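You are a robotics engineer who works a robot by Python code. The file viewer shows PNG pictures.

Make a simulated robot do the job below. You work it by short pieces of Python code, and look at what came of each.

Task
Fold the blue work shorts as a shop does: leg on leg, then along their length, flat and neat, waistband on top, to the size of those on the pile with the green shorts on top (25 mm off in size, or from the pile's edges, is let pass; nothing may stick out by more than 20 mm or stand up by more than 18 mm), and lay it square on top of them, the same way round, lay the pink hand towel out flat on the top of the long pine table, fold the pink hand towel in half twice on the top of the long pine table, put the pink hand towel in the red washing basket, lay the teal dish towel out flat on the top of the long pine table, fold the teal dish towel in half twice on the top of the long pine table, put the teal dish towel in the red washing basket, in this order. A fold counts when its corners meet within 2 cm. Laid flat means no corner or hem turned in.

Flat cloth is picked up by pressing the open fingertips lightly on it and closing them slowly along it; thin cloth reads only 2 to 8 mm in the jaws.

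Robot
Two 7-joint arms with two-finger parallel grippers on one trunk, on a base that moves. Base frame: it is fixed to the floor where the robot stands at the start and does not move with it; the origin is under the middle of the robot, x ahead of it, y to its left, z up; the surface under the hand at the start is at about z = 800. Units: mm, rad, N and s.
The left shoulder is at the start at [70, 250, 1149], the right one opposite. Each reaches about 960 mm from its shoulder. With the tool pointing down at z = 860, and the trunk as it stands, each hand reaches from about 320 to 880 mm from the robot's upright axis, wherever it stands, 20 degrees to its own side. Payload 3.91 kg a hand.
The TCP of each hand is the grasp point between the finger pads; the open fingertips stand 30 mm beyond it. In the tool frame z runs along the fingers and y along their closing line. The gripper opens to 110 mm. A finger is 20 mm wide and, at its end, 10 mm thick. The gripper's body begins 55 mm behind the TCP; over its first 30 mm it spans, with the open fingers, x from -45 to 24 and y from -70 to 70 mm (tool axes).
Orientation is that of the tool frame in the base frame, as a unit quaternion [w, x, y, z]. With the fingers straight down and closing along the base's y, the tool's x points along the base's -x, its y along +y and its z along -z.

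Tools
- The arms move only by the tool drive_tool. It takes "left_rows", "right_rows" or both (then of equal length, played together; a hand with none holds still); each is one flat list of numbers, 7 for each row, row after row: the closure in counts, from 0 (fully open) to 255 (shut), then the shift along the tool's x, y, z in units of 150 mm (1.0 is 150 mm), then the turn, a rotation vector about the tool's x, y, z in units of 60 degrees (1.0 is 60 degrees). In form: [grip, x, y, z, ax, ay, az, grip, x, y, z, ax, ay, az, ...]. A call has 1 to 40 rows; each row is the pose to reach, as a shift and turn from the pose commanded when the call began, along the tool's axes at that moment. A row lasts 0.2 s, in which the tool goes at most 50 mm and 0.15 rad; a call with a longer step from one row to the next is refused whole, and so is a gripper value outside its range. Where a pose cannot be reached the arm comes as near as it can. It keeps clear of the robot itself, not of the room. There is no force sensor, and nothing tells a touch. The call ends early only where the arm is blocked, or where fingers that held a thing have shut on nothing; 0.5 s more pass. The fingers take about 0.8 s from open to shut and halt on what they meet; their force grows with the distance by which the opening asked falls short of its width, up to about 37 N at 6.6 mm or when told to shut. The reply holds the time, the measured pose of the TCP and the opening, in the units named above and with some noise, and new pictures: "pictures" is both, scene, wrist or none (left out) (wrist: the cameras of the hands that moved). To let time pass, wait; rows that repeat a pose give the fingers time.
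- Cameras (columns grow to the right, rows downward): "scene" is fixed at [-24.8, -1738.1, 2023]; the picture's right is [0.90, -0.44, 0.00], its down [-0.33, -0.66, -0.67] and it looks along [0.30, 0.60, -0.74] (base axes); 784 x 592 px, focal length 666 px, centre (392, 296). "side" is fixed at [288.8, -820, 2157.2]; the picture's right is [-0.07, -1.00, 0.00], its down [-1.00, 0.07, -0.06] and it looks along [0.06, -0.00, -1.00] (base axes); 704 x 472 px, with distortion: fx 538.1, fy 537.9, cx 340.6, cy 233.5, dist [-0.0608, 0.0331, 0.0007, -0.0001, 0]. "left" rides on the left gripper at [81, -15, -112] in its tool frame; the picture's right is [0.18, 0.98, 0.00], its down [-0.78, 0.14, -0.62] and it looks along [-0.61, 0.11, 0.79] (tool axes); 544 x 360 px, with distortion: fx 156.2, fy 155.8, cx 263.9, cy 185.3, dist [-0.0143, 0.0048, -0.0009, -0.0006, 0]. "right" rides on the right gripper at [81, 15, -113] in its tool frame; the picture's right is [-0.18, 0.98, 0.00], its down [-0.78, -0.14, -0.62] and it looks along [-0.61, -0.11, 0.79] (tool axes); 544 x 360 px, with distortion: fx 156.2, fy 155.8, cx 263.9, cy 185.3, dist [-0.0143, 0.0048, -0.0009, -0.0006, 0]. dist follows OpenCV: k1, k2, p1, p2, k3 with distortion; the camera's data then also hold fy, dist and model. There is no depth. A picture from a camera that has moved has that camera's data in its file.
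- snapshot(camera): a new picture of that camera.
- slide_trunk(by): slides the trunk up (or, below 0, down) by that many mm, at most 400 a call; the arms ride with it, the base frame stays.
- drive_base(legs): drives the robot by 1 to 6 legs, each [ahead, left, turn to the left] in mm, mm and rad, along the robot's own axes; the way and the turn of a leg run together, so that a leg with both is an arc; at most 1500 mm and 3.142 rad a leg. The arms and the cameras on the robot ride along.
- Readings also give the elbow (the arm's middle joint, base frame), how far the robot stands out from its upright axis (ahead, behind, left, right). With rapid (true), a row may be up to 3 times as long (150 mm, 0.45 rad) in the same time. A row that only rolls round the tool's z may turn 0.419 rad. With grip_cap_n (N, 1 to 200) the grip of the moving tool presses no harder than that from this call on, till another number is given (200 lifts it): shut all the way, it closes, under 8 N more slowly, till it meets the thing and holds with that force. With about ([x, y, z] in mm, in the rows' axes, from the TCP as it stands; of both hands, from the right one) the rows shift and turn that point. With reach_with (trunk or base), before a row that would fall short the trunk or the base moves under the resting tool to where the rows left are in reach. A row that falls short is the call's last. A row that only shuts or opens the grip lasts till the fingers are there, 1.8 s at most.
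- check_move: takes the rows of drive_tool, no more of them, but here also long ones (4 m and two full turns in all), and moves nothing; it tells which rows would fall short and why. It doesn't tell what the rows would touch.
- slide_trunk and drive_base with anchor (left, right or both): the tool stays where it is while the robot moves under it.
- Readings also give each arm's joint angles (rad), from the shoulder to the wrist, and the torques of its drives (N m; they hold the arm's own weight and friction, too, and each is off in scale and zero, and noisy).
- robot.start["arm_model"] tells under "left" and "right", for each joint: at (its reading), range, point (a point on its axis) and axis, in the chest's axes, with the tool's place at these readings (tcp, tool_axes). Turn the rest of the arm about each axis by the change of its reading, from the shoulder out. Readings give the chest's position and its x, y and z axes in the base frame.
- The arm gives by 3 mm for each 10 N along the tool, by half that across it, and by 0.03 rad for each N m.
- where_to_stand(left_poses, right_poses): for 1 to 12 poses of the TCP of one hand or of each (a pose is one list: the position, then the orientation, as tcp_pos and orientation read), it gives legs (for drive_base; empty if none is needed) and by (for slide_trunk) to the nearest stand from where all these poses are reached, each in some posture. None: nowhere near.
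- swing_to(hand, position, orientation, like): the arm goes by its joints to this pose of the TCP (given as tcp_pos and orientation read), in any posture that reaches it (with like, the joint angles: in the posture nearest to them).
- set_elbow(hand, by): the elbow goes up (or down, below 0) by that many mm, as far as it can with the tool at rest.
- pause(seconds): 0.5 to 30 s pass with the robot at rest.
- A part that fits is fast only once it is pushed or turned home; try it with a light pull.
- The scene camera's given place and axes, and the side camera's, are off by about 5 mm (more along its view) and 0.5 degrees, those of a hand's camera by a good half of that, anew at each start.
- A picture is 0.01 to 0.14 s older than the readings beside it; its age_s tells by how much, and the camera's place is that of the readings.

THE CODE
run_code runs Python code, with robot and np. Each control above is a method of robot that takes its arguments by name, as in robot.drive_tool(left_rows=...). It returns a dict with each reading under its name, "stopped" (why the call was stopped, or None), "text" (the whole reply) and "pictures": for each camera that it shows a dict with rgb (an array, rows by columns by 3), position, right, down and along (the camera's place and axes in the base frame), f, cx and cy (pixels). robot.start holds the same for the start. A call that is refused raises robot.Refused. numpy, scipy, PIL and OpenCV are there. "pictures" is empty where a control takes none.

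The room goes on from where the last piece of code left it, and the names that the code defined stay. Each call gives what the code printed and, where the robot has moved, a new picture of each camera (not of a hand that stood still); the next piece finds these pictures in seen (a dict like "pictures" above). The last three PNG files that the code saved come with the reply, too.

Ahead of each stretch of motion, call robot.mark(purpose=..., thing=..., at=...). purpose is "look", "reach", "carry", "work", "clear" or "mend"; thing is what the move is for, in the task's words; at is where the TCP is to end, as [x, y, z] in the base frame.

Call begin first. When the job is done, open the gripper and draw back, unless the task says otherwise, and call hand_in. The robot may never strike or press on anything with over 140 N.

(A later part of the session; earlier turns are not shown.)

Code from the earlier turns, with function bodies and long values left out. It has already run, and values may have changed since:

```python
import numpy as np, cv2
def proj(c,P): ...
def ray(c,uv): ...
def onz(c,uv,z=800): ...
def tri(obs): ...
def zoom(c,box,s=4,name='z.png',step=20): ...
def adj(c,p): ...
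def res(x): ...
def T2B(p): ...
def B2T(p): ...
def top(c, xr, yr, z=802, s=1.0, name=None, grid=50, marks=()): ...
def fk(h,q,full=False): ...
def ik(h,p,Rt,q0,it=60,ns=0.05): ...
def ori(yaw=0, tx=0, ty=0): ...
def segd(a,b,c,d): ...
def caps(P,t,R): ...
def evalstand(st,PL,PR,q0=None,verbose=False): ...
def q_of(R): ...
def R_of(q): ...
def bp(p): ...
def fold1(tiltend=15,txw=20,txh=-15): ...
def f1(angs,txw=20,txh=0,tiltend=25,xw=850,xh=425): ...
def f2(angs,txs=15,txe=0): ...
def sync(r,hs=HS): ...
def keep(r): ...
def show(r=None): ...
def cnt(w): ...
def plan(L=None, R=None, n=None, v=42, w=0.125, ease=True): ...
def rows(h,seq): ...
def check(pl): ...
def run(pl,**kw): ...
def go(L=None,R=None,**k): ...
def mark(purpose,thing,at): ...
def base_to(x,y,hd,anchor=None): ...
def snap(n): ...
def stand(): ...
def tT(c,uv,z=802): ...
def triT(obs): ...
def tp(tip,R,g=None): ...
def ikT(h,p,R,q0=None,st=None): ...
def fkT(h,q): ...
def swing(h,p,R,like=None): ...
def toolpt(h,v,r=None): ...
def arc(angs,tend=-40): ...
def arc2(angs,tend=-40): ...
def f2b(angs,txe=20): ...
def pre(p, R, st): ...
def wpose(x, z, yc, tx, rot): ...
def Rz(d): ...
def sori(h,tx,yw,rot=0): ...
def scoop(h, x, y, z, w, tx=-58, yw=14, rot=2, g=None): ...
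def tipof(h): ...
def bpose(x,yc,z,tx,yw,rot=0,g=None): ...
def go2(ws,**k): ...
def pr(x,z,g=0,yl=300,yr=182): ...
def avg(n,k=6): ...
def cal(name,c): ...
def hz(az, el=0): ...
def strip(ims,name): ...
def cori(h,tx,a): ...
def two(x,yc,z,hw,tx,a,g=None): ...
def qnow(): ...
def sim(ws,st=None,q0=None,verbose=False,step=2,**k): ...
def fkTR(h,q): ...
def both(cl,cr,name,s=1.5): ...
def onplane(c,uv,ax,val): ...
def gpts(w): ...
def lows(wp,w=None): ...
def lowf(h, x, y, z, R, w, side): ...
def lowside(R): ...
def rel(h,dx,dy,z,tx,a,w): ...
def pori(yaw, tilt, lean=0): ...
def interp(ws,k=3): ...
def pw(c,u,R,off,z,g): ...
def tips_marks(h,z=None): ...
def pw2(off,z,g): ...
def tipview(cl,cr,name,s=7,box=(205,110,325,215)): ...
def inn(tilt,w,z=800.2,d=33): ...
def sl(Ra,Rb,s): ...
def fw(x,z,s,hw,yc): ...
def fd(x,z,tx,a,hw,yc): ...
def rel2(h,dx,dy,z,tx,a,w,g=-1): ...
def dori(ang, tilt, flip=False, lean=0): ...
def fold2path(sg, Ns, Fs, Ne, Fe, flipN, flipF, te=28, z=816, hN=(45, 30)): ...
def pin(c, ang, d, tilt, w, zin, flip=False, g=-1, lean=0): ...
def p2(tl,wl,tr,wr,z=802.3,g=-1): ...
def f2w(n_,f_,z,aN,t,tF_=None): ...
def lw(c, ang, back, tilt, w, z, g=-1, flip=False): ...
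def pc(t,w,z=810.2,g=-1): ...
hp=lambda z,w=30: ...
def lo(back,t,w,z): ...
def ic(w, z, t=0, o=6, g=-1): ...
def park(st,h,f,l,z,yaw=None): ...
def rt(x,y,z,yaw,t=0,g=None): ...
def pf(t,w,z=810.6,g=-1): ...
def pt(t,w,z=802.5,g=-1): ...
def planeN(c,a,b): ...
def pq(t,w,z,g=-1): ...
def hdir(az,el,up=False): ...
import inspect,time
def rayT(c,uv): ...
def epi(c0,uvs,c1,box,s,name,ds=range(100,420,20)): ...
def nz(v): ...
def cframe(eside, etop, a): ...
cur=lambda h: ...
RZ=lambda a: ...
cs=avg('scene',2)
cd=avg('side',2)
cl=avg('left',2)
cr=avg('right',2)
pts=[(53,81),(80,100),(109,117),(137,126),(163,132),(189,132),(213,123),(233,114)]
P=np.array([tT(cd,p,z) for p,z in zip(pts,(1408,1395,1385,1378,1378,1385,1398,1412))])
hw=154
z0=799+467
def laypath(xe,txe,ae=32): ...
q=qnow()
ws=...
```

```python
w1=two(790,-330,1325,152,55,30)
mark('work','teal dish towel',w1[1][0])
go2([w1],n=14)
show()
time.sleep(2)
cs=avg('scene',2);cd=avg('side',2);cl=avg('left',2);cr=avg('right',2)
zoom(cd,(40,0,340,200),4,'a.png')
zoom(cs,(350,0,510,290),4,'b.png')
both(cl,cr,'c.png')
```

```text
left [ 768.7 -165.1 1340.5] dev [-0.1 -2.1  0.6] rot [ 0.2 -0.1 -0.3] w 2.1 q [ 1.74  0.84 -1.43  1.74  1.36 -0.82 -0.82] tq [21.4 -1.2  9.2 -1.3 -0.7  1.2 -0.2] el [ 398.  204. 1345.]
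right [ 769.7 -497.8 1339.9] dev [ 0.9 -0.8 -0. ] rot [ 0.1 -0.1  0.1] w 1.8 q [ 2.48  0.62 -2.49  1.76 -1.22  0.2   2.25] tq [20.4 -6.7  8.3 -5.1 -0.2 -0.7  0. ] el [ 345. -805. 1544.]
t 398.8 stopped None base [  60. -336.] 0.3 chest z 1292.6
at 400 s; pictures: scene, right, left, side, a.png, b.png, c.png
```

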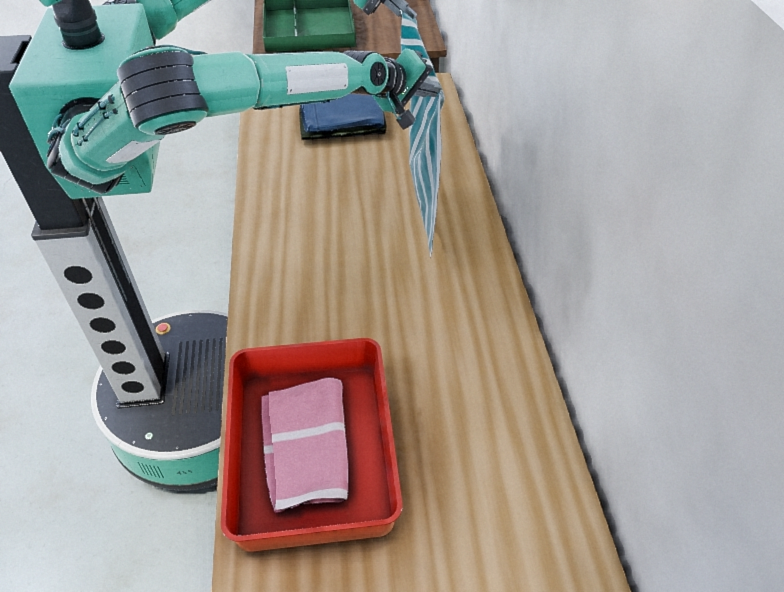

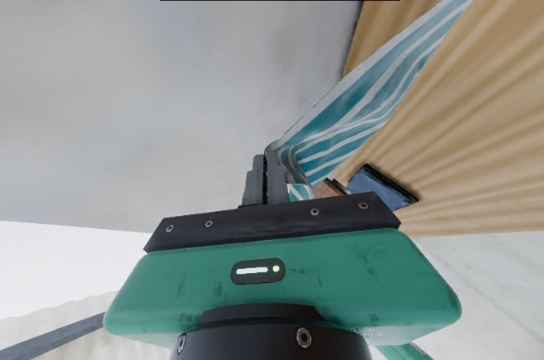

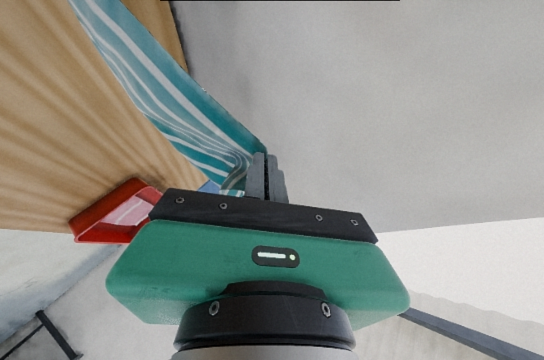

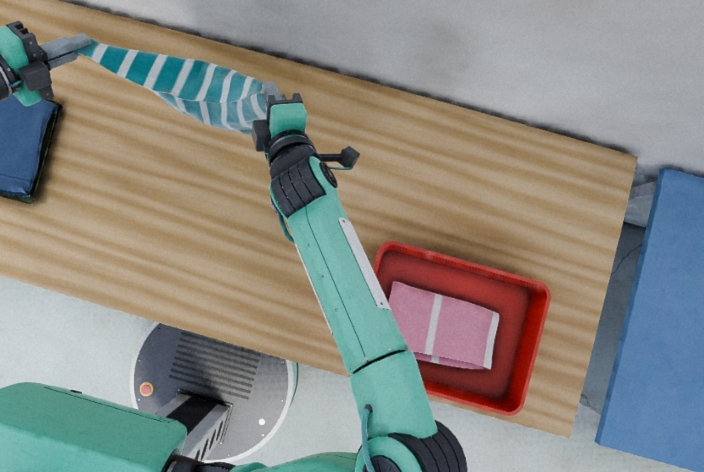

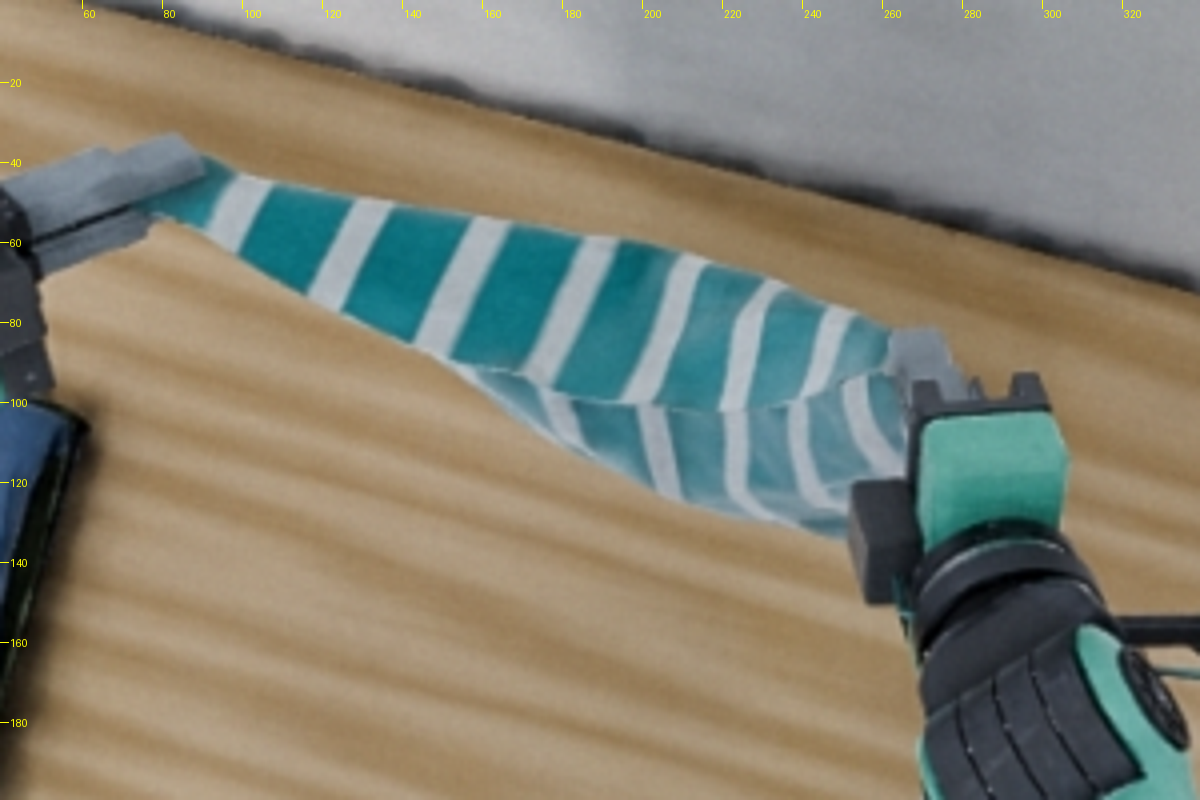

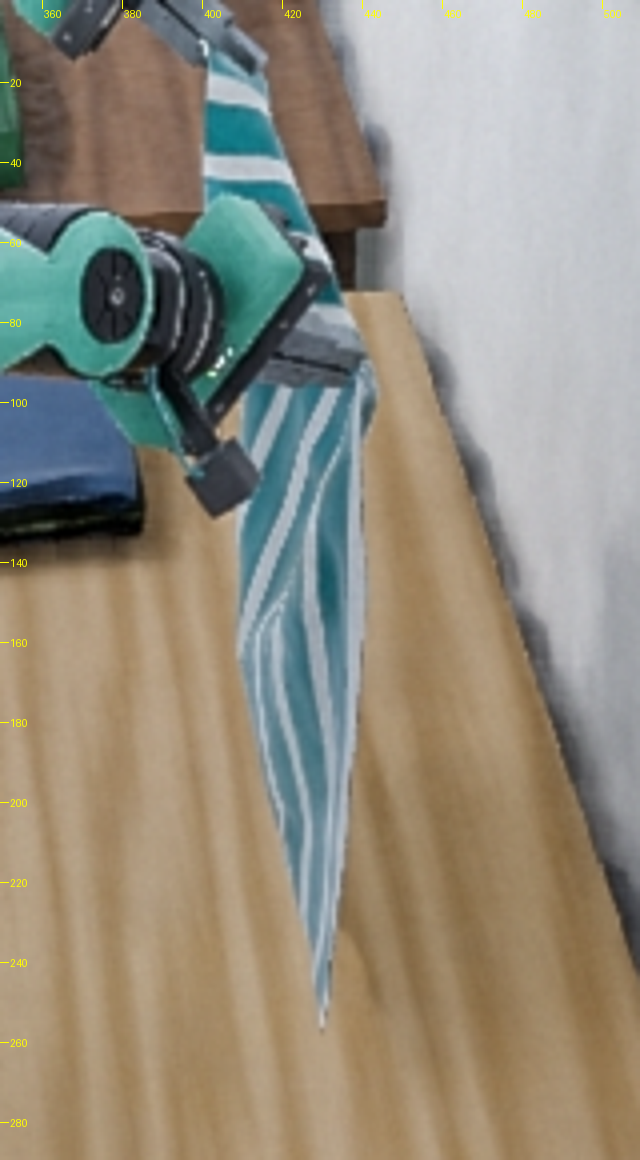

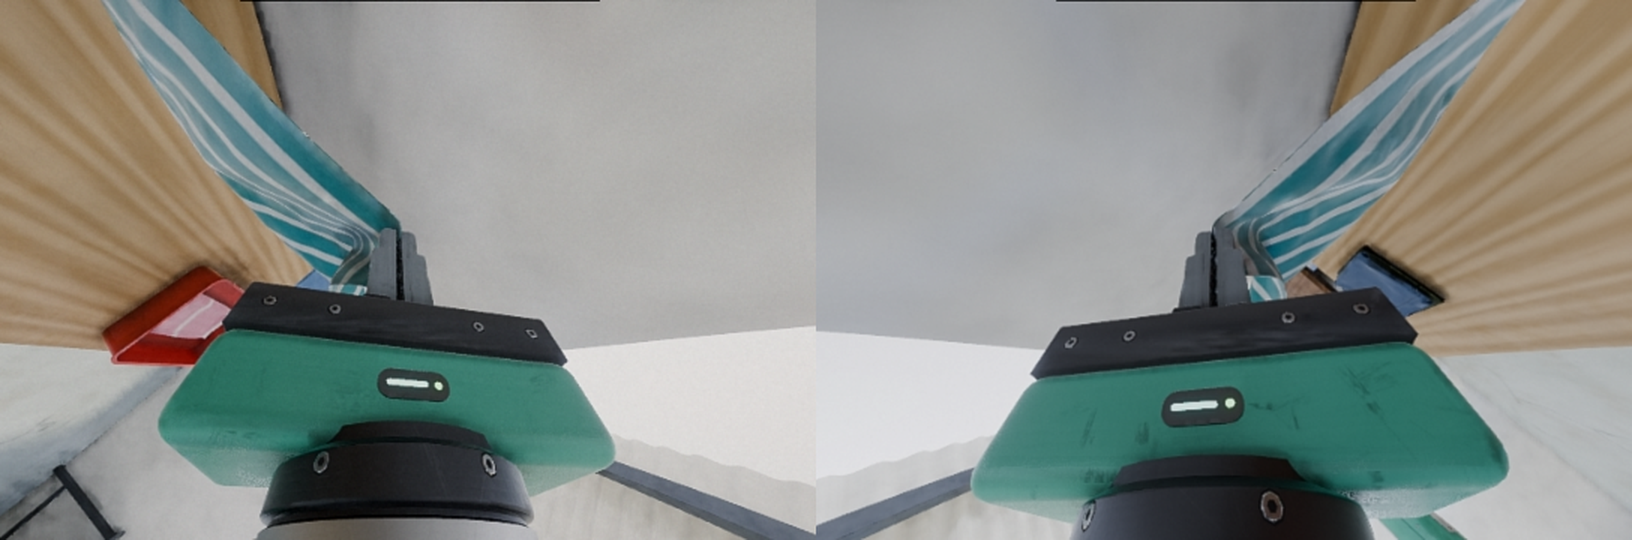

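```python
for z in(830,845,860,875): print(z,tT(cs,(430,257),z))
print(triT([(cs,(430,257)),(cd,(290,150))]))
hw=157;q=qnow()
for st in [(-100,-330,0,1293),(-130,-330,0,1293),(-160,-330,0,1293)]:
    ws=[two(790,-330,1325,152,55,30)]+laypath(323,55)
    PL,PR=interp(ws,2)
    print(st,evalstand(st,PL,PR,q,verbose=(st[0]==-130)))
print(lows(two(323,-330,813,hw,55,32,2)[0]),lows(two(323,-330,813,hw,55,32,2)[1]))
```

```text
830 [ 807.23487716 -455.33612397  830.        ]
845 [ 804.10375502 -470.36774953  845.        ]
860 [ 800.97263288 -485.3993751   860.        ]
875 [ 797.84151075 -500.43100067  875.        ]
(array([ 799.1, -471.1,  844.9]), [array([-1.9,  0.4]), array([ 0.5, -2. ])])
(-100, -330, 0, 1293) (0, 314, np.float64(0.38), 147)
 l e0 [ 1.57  0.4  -1.09  0.89  1.45 -0.91 -1.44] el[ 312.   61. 1305.] r e0 [ 1.73  0.45 -1.49  0.89 -1.34  0.75  1.68] el[ 300. -733. 1357.] 314
 l e0 [ 1.5   0.4  -1.05  0.92  1.36 -0.79 -1.48] el[ 311.   63. 1277.] r e0 [ 1.65  0.46 -1.43  0.92 -1.47  0.62  1.67] el[ 302. -737. 1328.] 316
 l e0 [ 1.44  0.4  -1.05  0.93  1.31 -0.64 -1.52] el[ 309.   63. 1255.] r e0 [ 1.6   0.46 -1.43  0.93 -1.53  0.48  1.64] el[ 303. -737. 1308.] 318
 l e0 [ 1.41  0.46 -1.05  1.04  1.3  -0.69 -1.44] el[ 300.   84. 1245.] r e0 [ 1.59  0.52 -1.44  1.04 -1.57  0.51  1.73] el[ 294. -759. 1303.] 321
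 l e0 [ 1.38  0.51 -1.06  1.14  1.29 -0.73 -1.37] el[ 290.  102. 1236.] r e0 [ 1.56  0.57 -1.43  1.14 -1.61  0.54  1.8 ] el[ 284. -777. 1296.] 324
 l e0 [ 1.35  0.57 -1.07  1.27  1.27 -0.79 -1.25] el[ 276.  123. 1228.] r e0 [ 1.53  0.63 -1.4   1.27 -1.69  0.62  1.93] el[ 271. -797. 1284.] 324
 l e0 [ 1.32  0.63 -1.08  1.38  1.26 -0.86 -1.16] el[ 263.  142. 1220.] r e0 [ 1.48  0.68 -1.36  1.38 -1.74  0.7   2.03] el[ 259. -814. 1271.] 324
 l e0 [ 1.27  0.69 -1.09  1.51  1.25 -0.9  -1.06] el[ 245.  162. 1207.] r e0 [ 1.4   0.73 -1.3   1.5  -1.8   0.78  2.12] el[ 243. -831. 1247.] 324
 l e0 [ 1.21  0.74 -1.11  1.61  1.25 -0.93 -0.98] el[ 228.  179. 1195.] r e0 [ 1.3   0.78 -1.24  1.61 -1.84  0.85  2.18] el[ 226. -844. 1222.] 324
 l e0 [ 1.04  0.86 -1.15  1.85  1.05 -0.81 -0.81] el[ 177.  214. 1161.] r e0 [ 0.86  0.8  -0.9   1.85 -2.12  0.93  2.23] el[ 165. -853. 1114.] 324
 l e0 [ 0.83  0.94 -1.18  2.    0.78 -0.71 -0.64] el[ 126.  235. 1129.] r e0 [ 0.35  0.65 -0.51  2.   -2.34  1.04  2.06] el[  66. -814.  998.] 324
 l e0 [ 0.65  0.97 -1.17  2.05  0.53 -0.61 -0.54] el[  88.  242. 1106.] r e0 [ 0.08  0.52 -0.33  2.05 -2.42  1.    1.86] el[ -15. -772.  947.] 327
 l e0 [ 0.44  0.98 -1.12  2.07  0.27 -0.51 -0.45] el[  46.  244. 1081.] r e0 [-0.14  0.39 -0.21  2.06 -2.43  0.92  1.61] el[ -95. -728.  924.] 330
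 l e0 [ 0.24  0.95 -1.03  2.06  0.01 -0.45 -0.37] el[   5.  238. 1056.] r e0 [-0.28  0.29 -0.13  2.06 -2.4   0.83  1.38] el[-150. -689.  919.] 330
 l e0 [ 0.03  0.9  -0.91  2.03 -0.24 -0.37 -0.31] el[ -43.  225. 1032.] r e0 [-0.4   0.23 -0.1   2.03 -2.31  0.7   1.16] el[-194. -670.  927.] 330
(-130, -330, 0, 1293) (0, 314, np.float64(0.43), 158)
(-160, -330, 0, 1293) (0, 314, np.float64(0.45), 168)
[800.9, 788.1, 811.2] [800.9, 788.1, 811.2]
at 400 s; pictures: none, as the robot has not moved
```

```python
z0=1274; hw=157
mark('carry','teal dish towel',two(323,-330,813,hw,60,32)[1][0])
r=base_to(-140,-331,0,'both')
show()
print(tipof('left'),tipof('right'))
```

```text
left [ 770.6 -167.3 1339.9] dev [0. 0. 0.] rot [0. 0. 0.] w 2.1 q [ 1.68  0.4  -1.32  0.85  1.66 -0.82 -1.48] tq [31.1  0.4  5.9  1.8 -0.4  1.3 -0. ] el [ 297.   61. 1338.]
right [ 770.8 -499.9 1338.4] dev [0. 0. 0.] rot [0. 0. 0.] w 1.8 q [ 1.9   0.41 -1.9   0.85 -0.89  0.61  1.53] tq [29.2 -0.2  7.7 -2.4 -0.1 -0.8  0. ] el [ 280. -721. 1409.]
t 404.8 stopped None base [-145. -330.] -0.0 chest z 1293.3
[ 791.83565429 -182.39866444 1324.95735412] [ 792.10593458 -484.85021565 1323.54087459]
at 405 s; pictures: scene, side
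```

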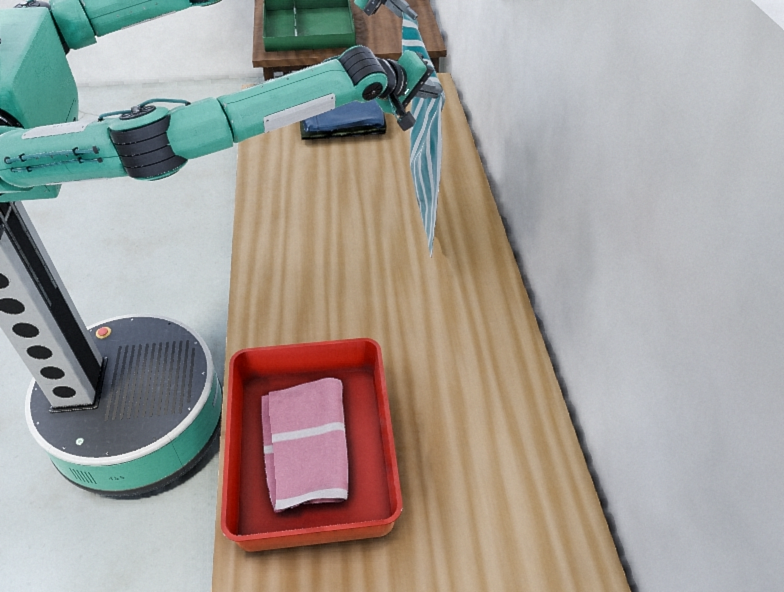

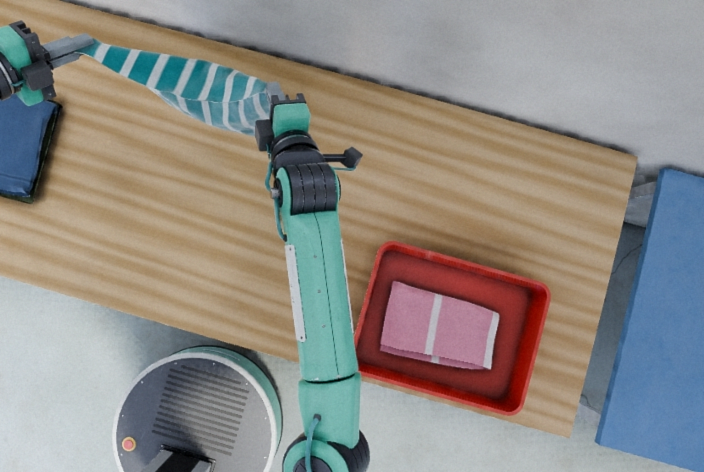

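```python
yc=-332
ws=[two(828,yc,z0+24,156,62,30),two(783,yc,z0-10,hw,58,30),two(715,yc,z0-58,hw,50,30),two(635,yc,z0-132,hw,42,30),two(545,yc,z0-228,hw,42,30)]
go2(ws,n=[6,4,3,3,5])
show()
cs=avg('scene',2);cd=avg('side',2)
top(cd,(400,950),(-620,-50),s=1.6,name='a.png'); zoom(cs,(270,100,500,320),4,'b.png')
```

```text
left [ 526.6 -160.9 1065.7] dev [-1.1 -0.9  0.4] rot [-0.2  0.  -0.1] w 2.1 q [ 1.35  0.9  -1.55  1.84  1.08 -0.62 -0.65] tq [20.8  2.6  8.5  1.6 -0.6  0.9 -0.2] el [ 183.  222. 1236.]
right [ 526.9 -504.4 1066. ] dev [-0.7 -0.4  0.7] rot [ 0.2 -0.1 -0. ] w 1.8 q [ 1.79  0.83 -2.14  1.84 -2.13  0.34  2.81] tq [21.2 -1.3  9.6 -0.2 -0.3 -0.6 -0. ] el [ 201. -863. 1343.]
t 410.8 stopped None base [-145. -330.] -0.0 chest z 1293.2
at 411 s; pictures: scene, right, left, side, a.png, b.png
```

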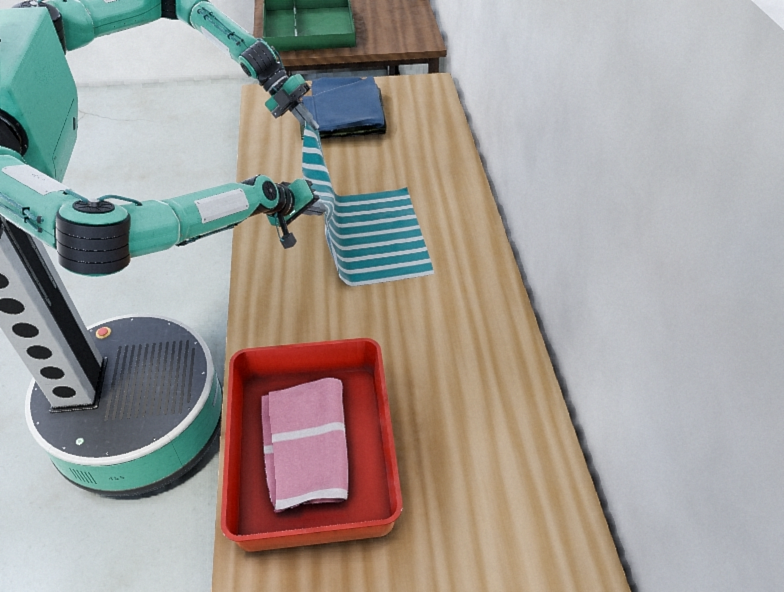

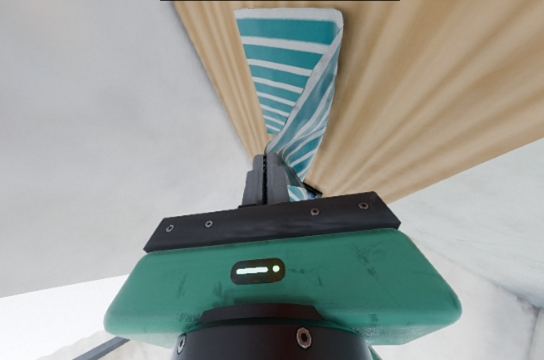

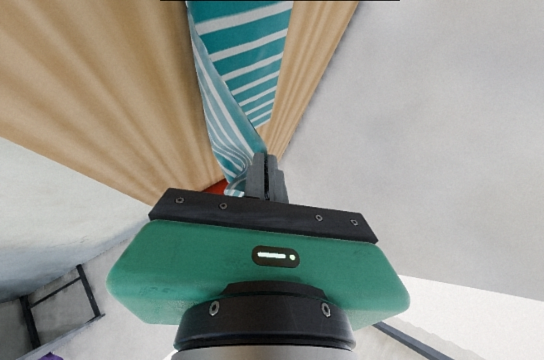

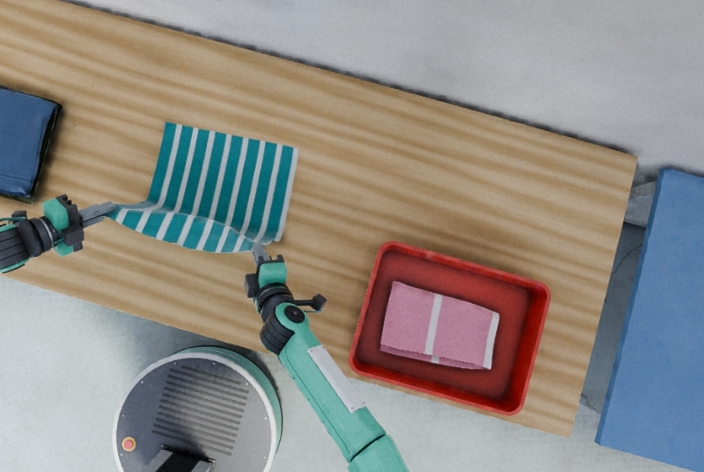

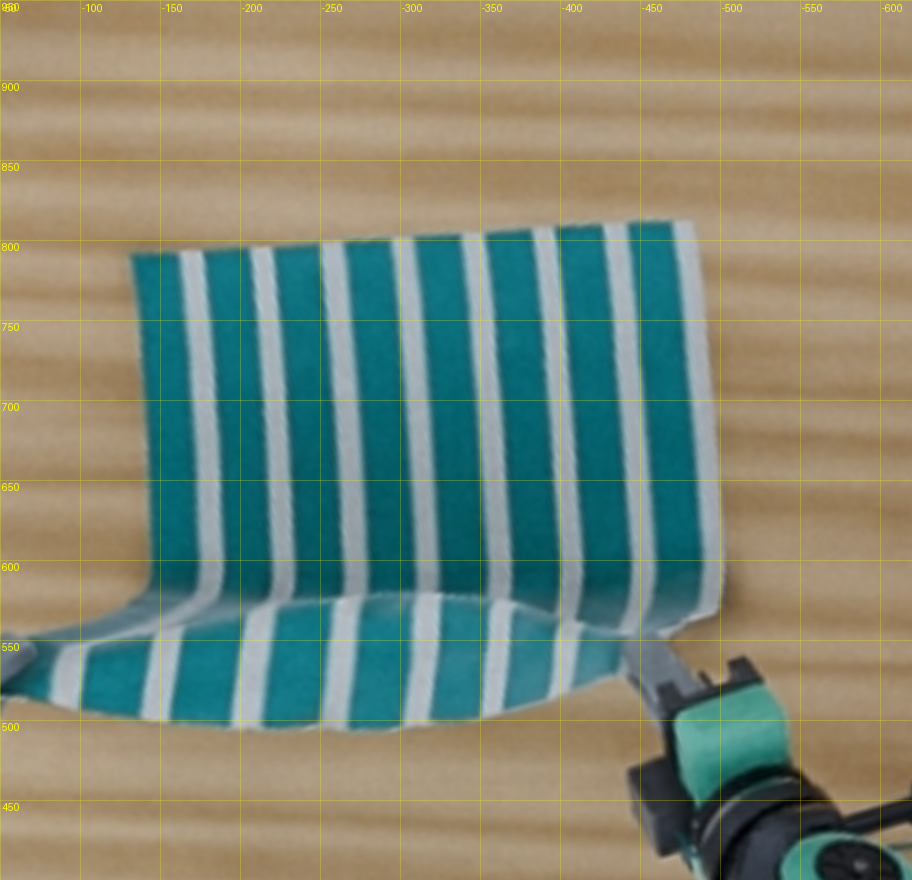

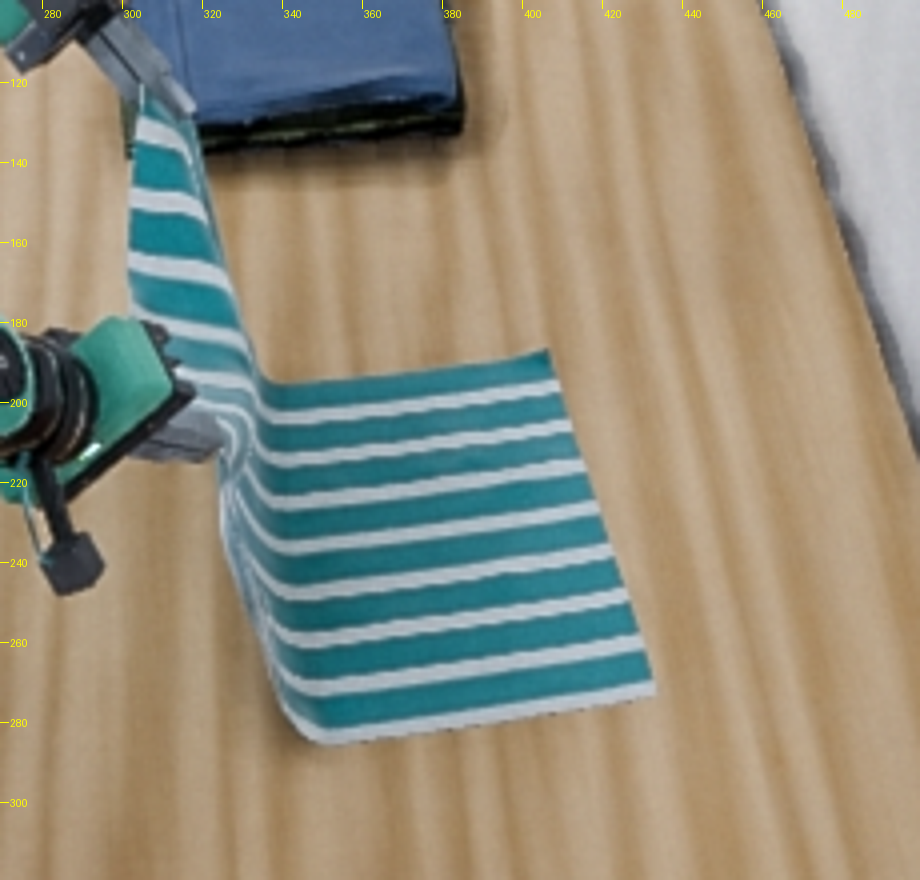

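```python
hw=161; yc=-333
ws=[two(470,yc,962,hw,43,30),two(385,yc,872,hw,52,32),two(352,yc,842,hw,57,32)]
go2(ws,n=[5,4,4])
show()
cs=avg('scene',2);cd=avg('side',3);cl=avg('left',2);cr=avg('right',2)
top(cd,(250,850),(-620,-50),z=800,s=1.7,name='a.png'); both(cl,cr,'b.png')
```

```text
left [ 329.9 -155.5  855.7] dev [-0.8  0.6 -0.2] rot [ 0.   0.1 -0. ] w 2.1 q [ 0.32  0.97 -1.16  2.03 -0.37 -0.42 -0.03] tq [ 8.9 12.   4.6  7.5 -0.8  0.7 -0.2] el [   9.  242. 1068.]
right [ 328.4 -509.5  856.1] dev [-2.3  0.3  0.2] rot [-0.1  0.2 -0.2] w 1.8 q [-0.07  0.8  -0.63  2.03 -2.88  0.39  2.24] tq [ 6.7 11.   6.3  9.  -0.5 -0.8  0. ] el [ -79. -855. 1005.]
t 415.4 stopped None base [-145. -330.] -0.0 chest z 1293.5
at 415 s; pictures: scene, right, left, side, a.png, b.png
```

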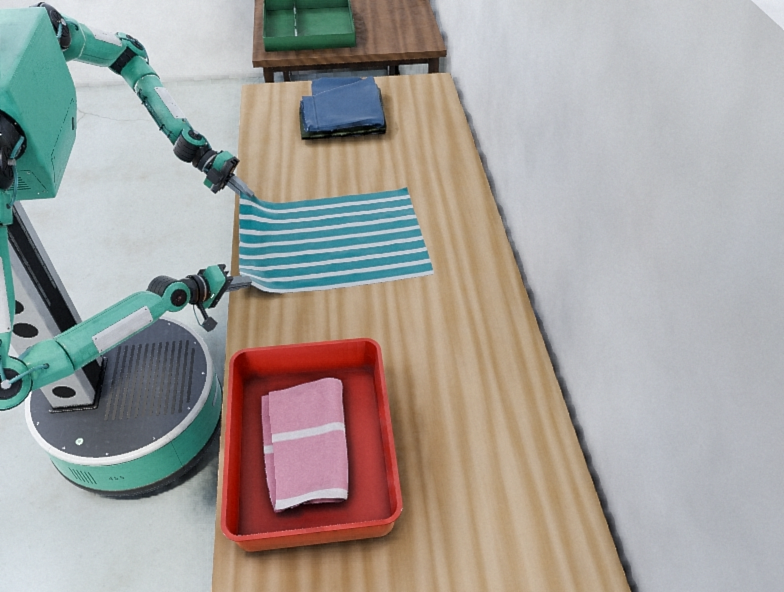

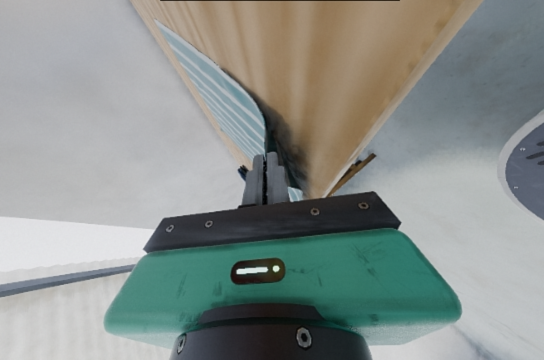

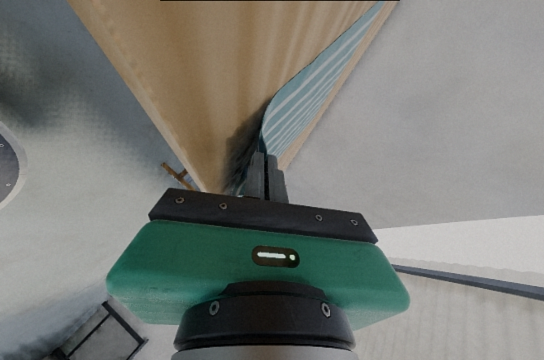

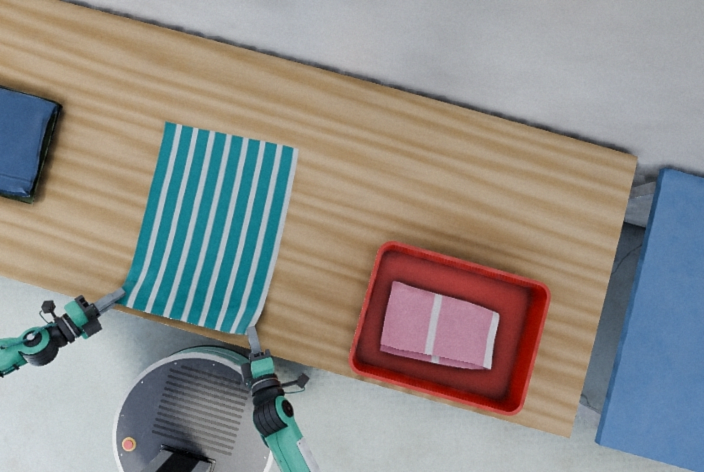

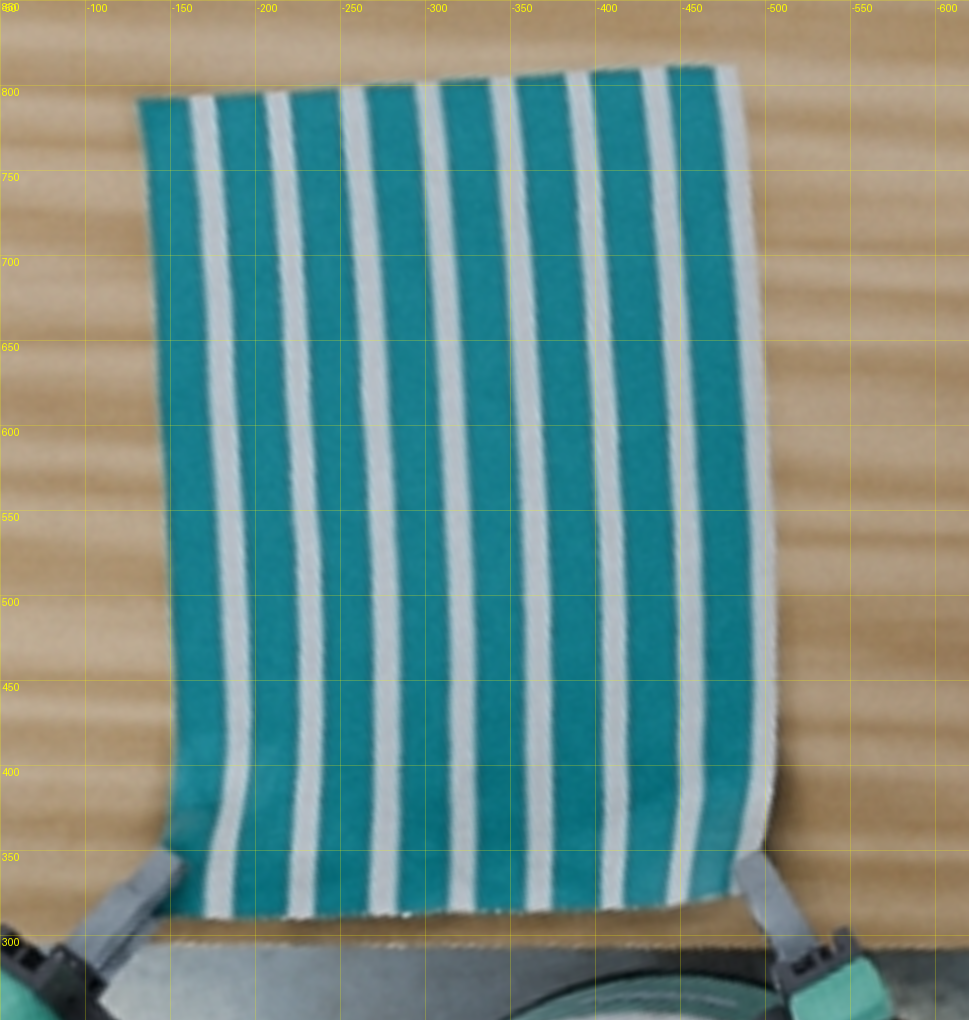

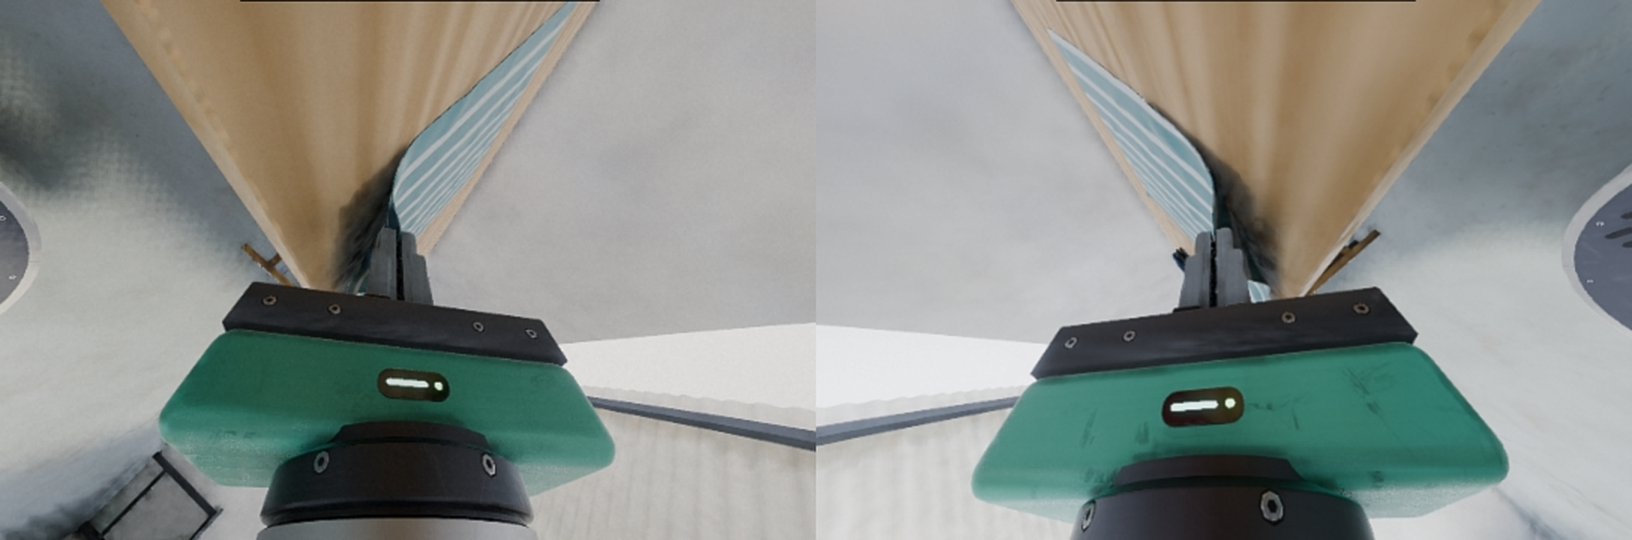

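```python
TP={'left':np.array([318,-171.]),'right':np.array([337,-496.])}
wsd=[(rel2('left',0,0,802,60,32,2,None),rel2('right',0,0,802,60,32,2,None))]
print([np.round(w[0]+30*w[1][:,2],1) for w in wsd[0]],[lows(w,2) for w in wsd[0]])
go2(wsd,n=5)
show()
cd=avg('side',3);cl=avg('left',2);cr=avg('right',2)
top(cd,(250,850),(-620,-50),z=800,s=1.7,name='a.png'); tipview(cl,cr,'b.png',s=5,box=(190,80,340,215))
```

```text
[array([ 317.5, -171. ,  814.2]), array([ 336.5, -496. ,  814.2])] [[802.0, 781.5, 807.1], [802.0, 781.5, 807.1]]
left [ 294.3 -154.6  827.2] dev [-1.2  0.5  0.3] rot [-0.3  0.2 -0.1] w 2.1 q [ 0.09  0.93 -1.02  2.   -0.64 -0.36  0.07] tq [ 5.2 11.2  3.8  8.  -0.8  0.6 -0.1] el [ -40.  232. 1043.]
right [ 312.4 -512.2  828.2] dev [-2.1 -0.3  1.3] rot [-0.2  0.1  0.1] w 1.8 q [-0.2   0.7  -0.53  1.98 -2.8   0.29  2.01] tq [ 4.9 10.2  4.7  9.  -0.4 -0.8 -0. ] el [-119. -830.  986.]
t 416.7 stopped None base [-145. -330.] -0.0 chest z 1293.9
at 417 s; pictures: scene, right, left, side, a.png, b.png
```

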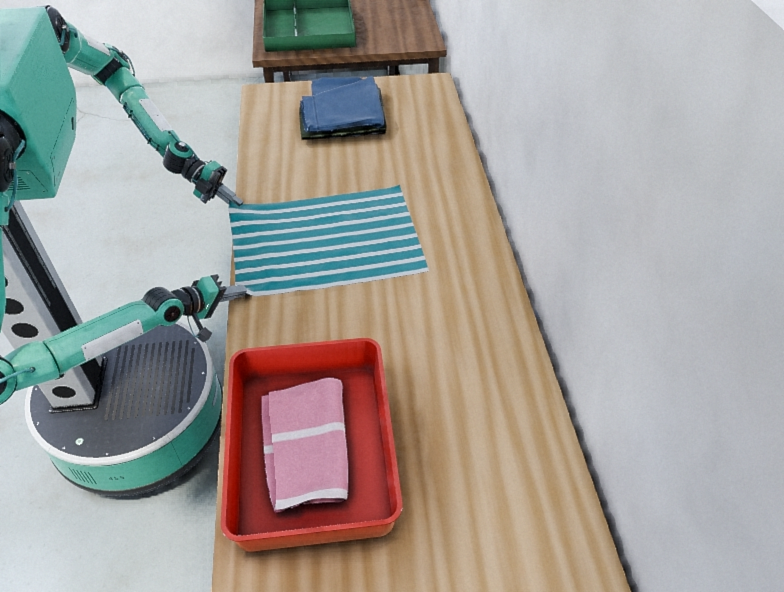

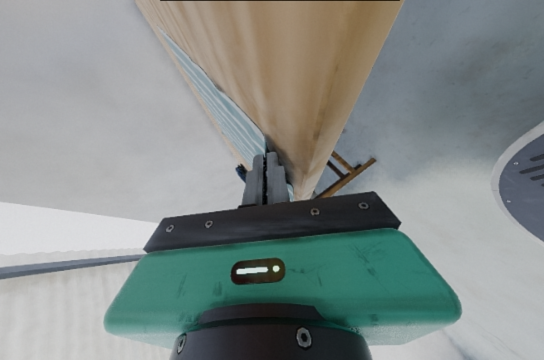

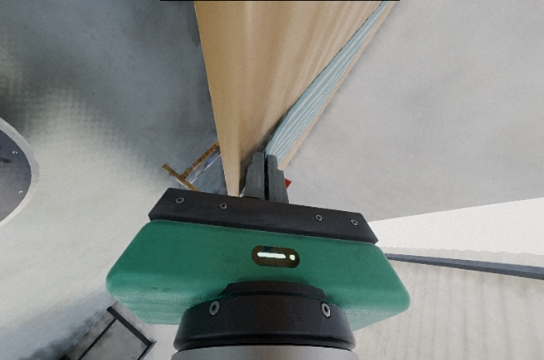

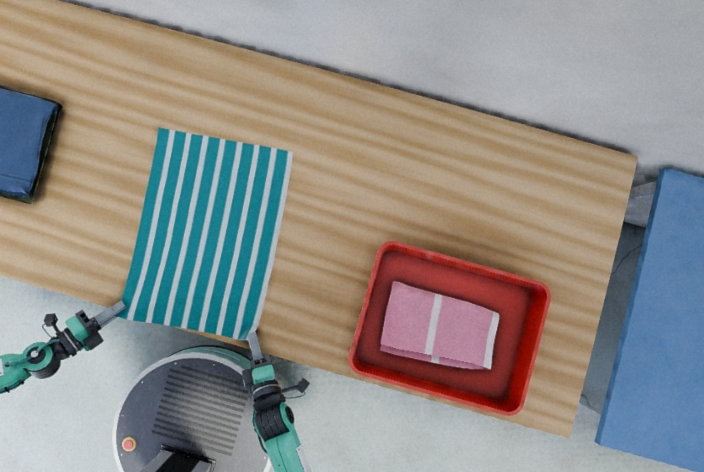

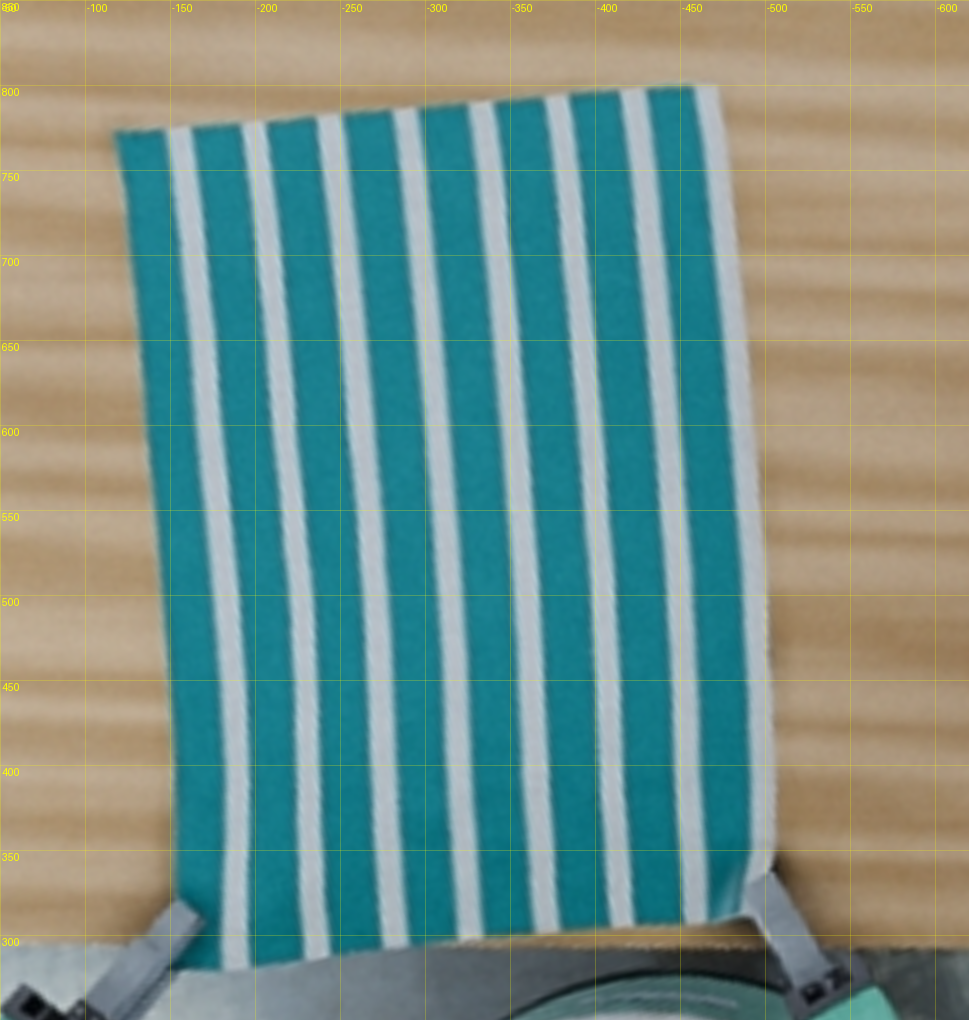

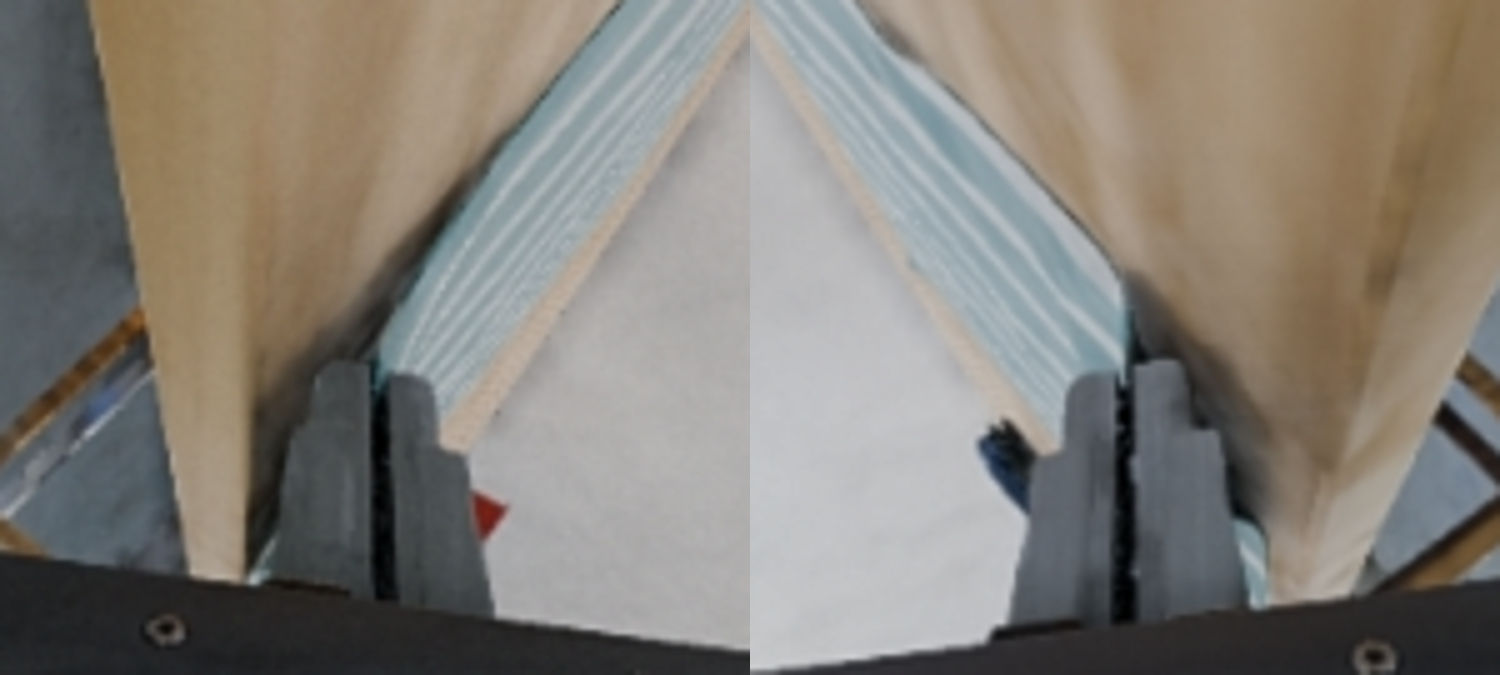

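```python
TP={'left':np.array([339,-146.]),'right':np.array([331,-471.])}
mark('mend','teal dish towel',rel2('left',0,0,802,60,32,2,None)[0])
go2([(rel2('left',0,0,801.5,60,32,2,None),rel2('right',0,0,801,60,32,2,None))],n=8)
show()
cd=avg('side',3);cl=avg('left',2);cr=avg('right',2)
top(cd,(250,850),(-620,-50),z=800,s=1.7,name='a.png'); tipview(cl,cr,'b.png',s=4,box=(170,20,360,215))
```

```text
left [ 315.9 -130.3  826.2] dev [-0.6 -0.2 -0.2] rot [-0.2  0.2 -0.1] w 2.1 q [ 0.12  0.96 -0.99  1.96 -0.62 -0.3   0.09] tq [ 6.8 13.   4.1  8.4 -0.7  0.5 -0.1] el [ -35.  239. 1053.]
right [ 306.6 -487.   826.6] dev [-1.9 -0.1  0.7] rot [-0.2  0.2  0.1] w 1.8 q [-0.26  0.55 -0.43  1.99 -2.63  0.37  1.7 ] tq [ 4.1  8.4  3.6 10.1 -0.2 -0.7  0. ] el [-149. -780.  955.]
t 419.4 stopped None base [-145. -330.] -0.0 chest z 1293.4
at 419 s; pictures: scene, right, left, side, a.png, b.png
```

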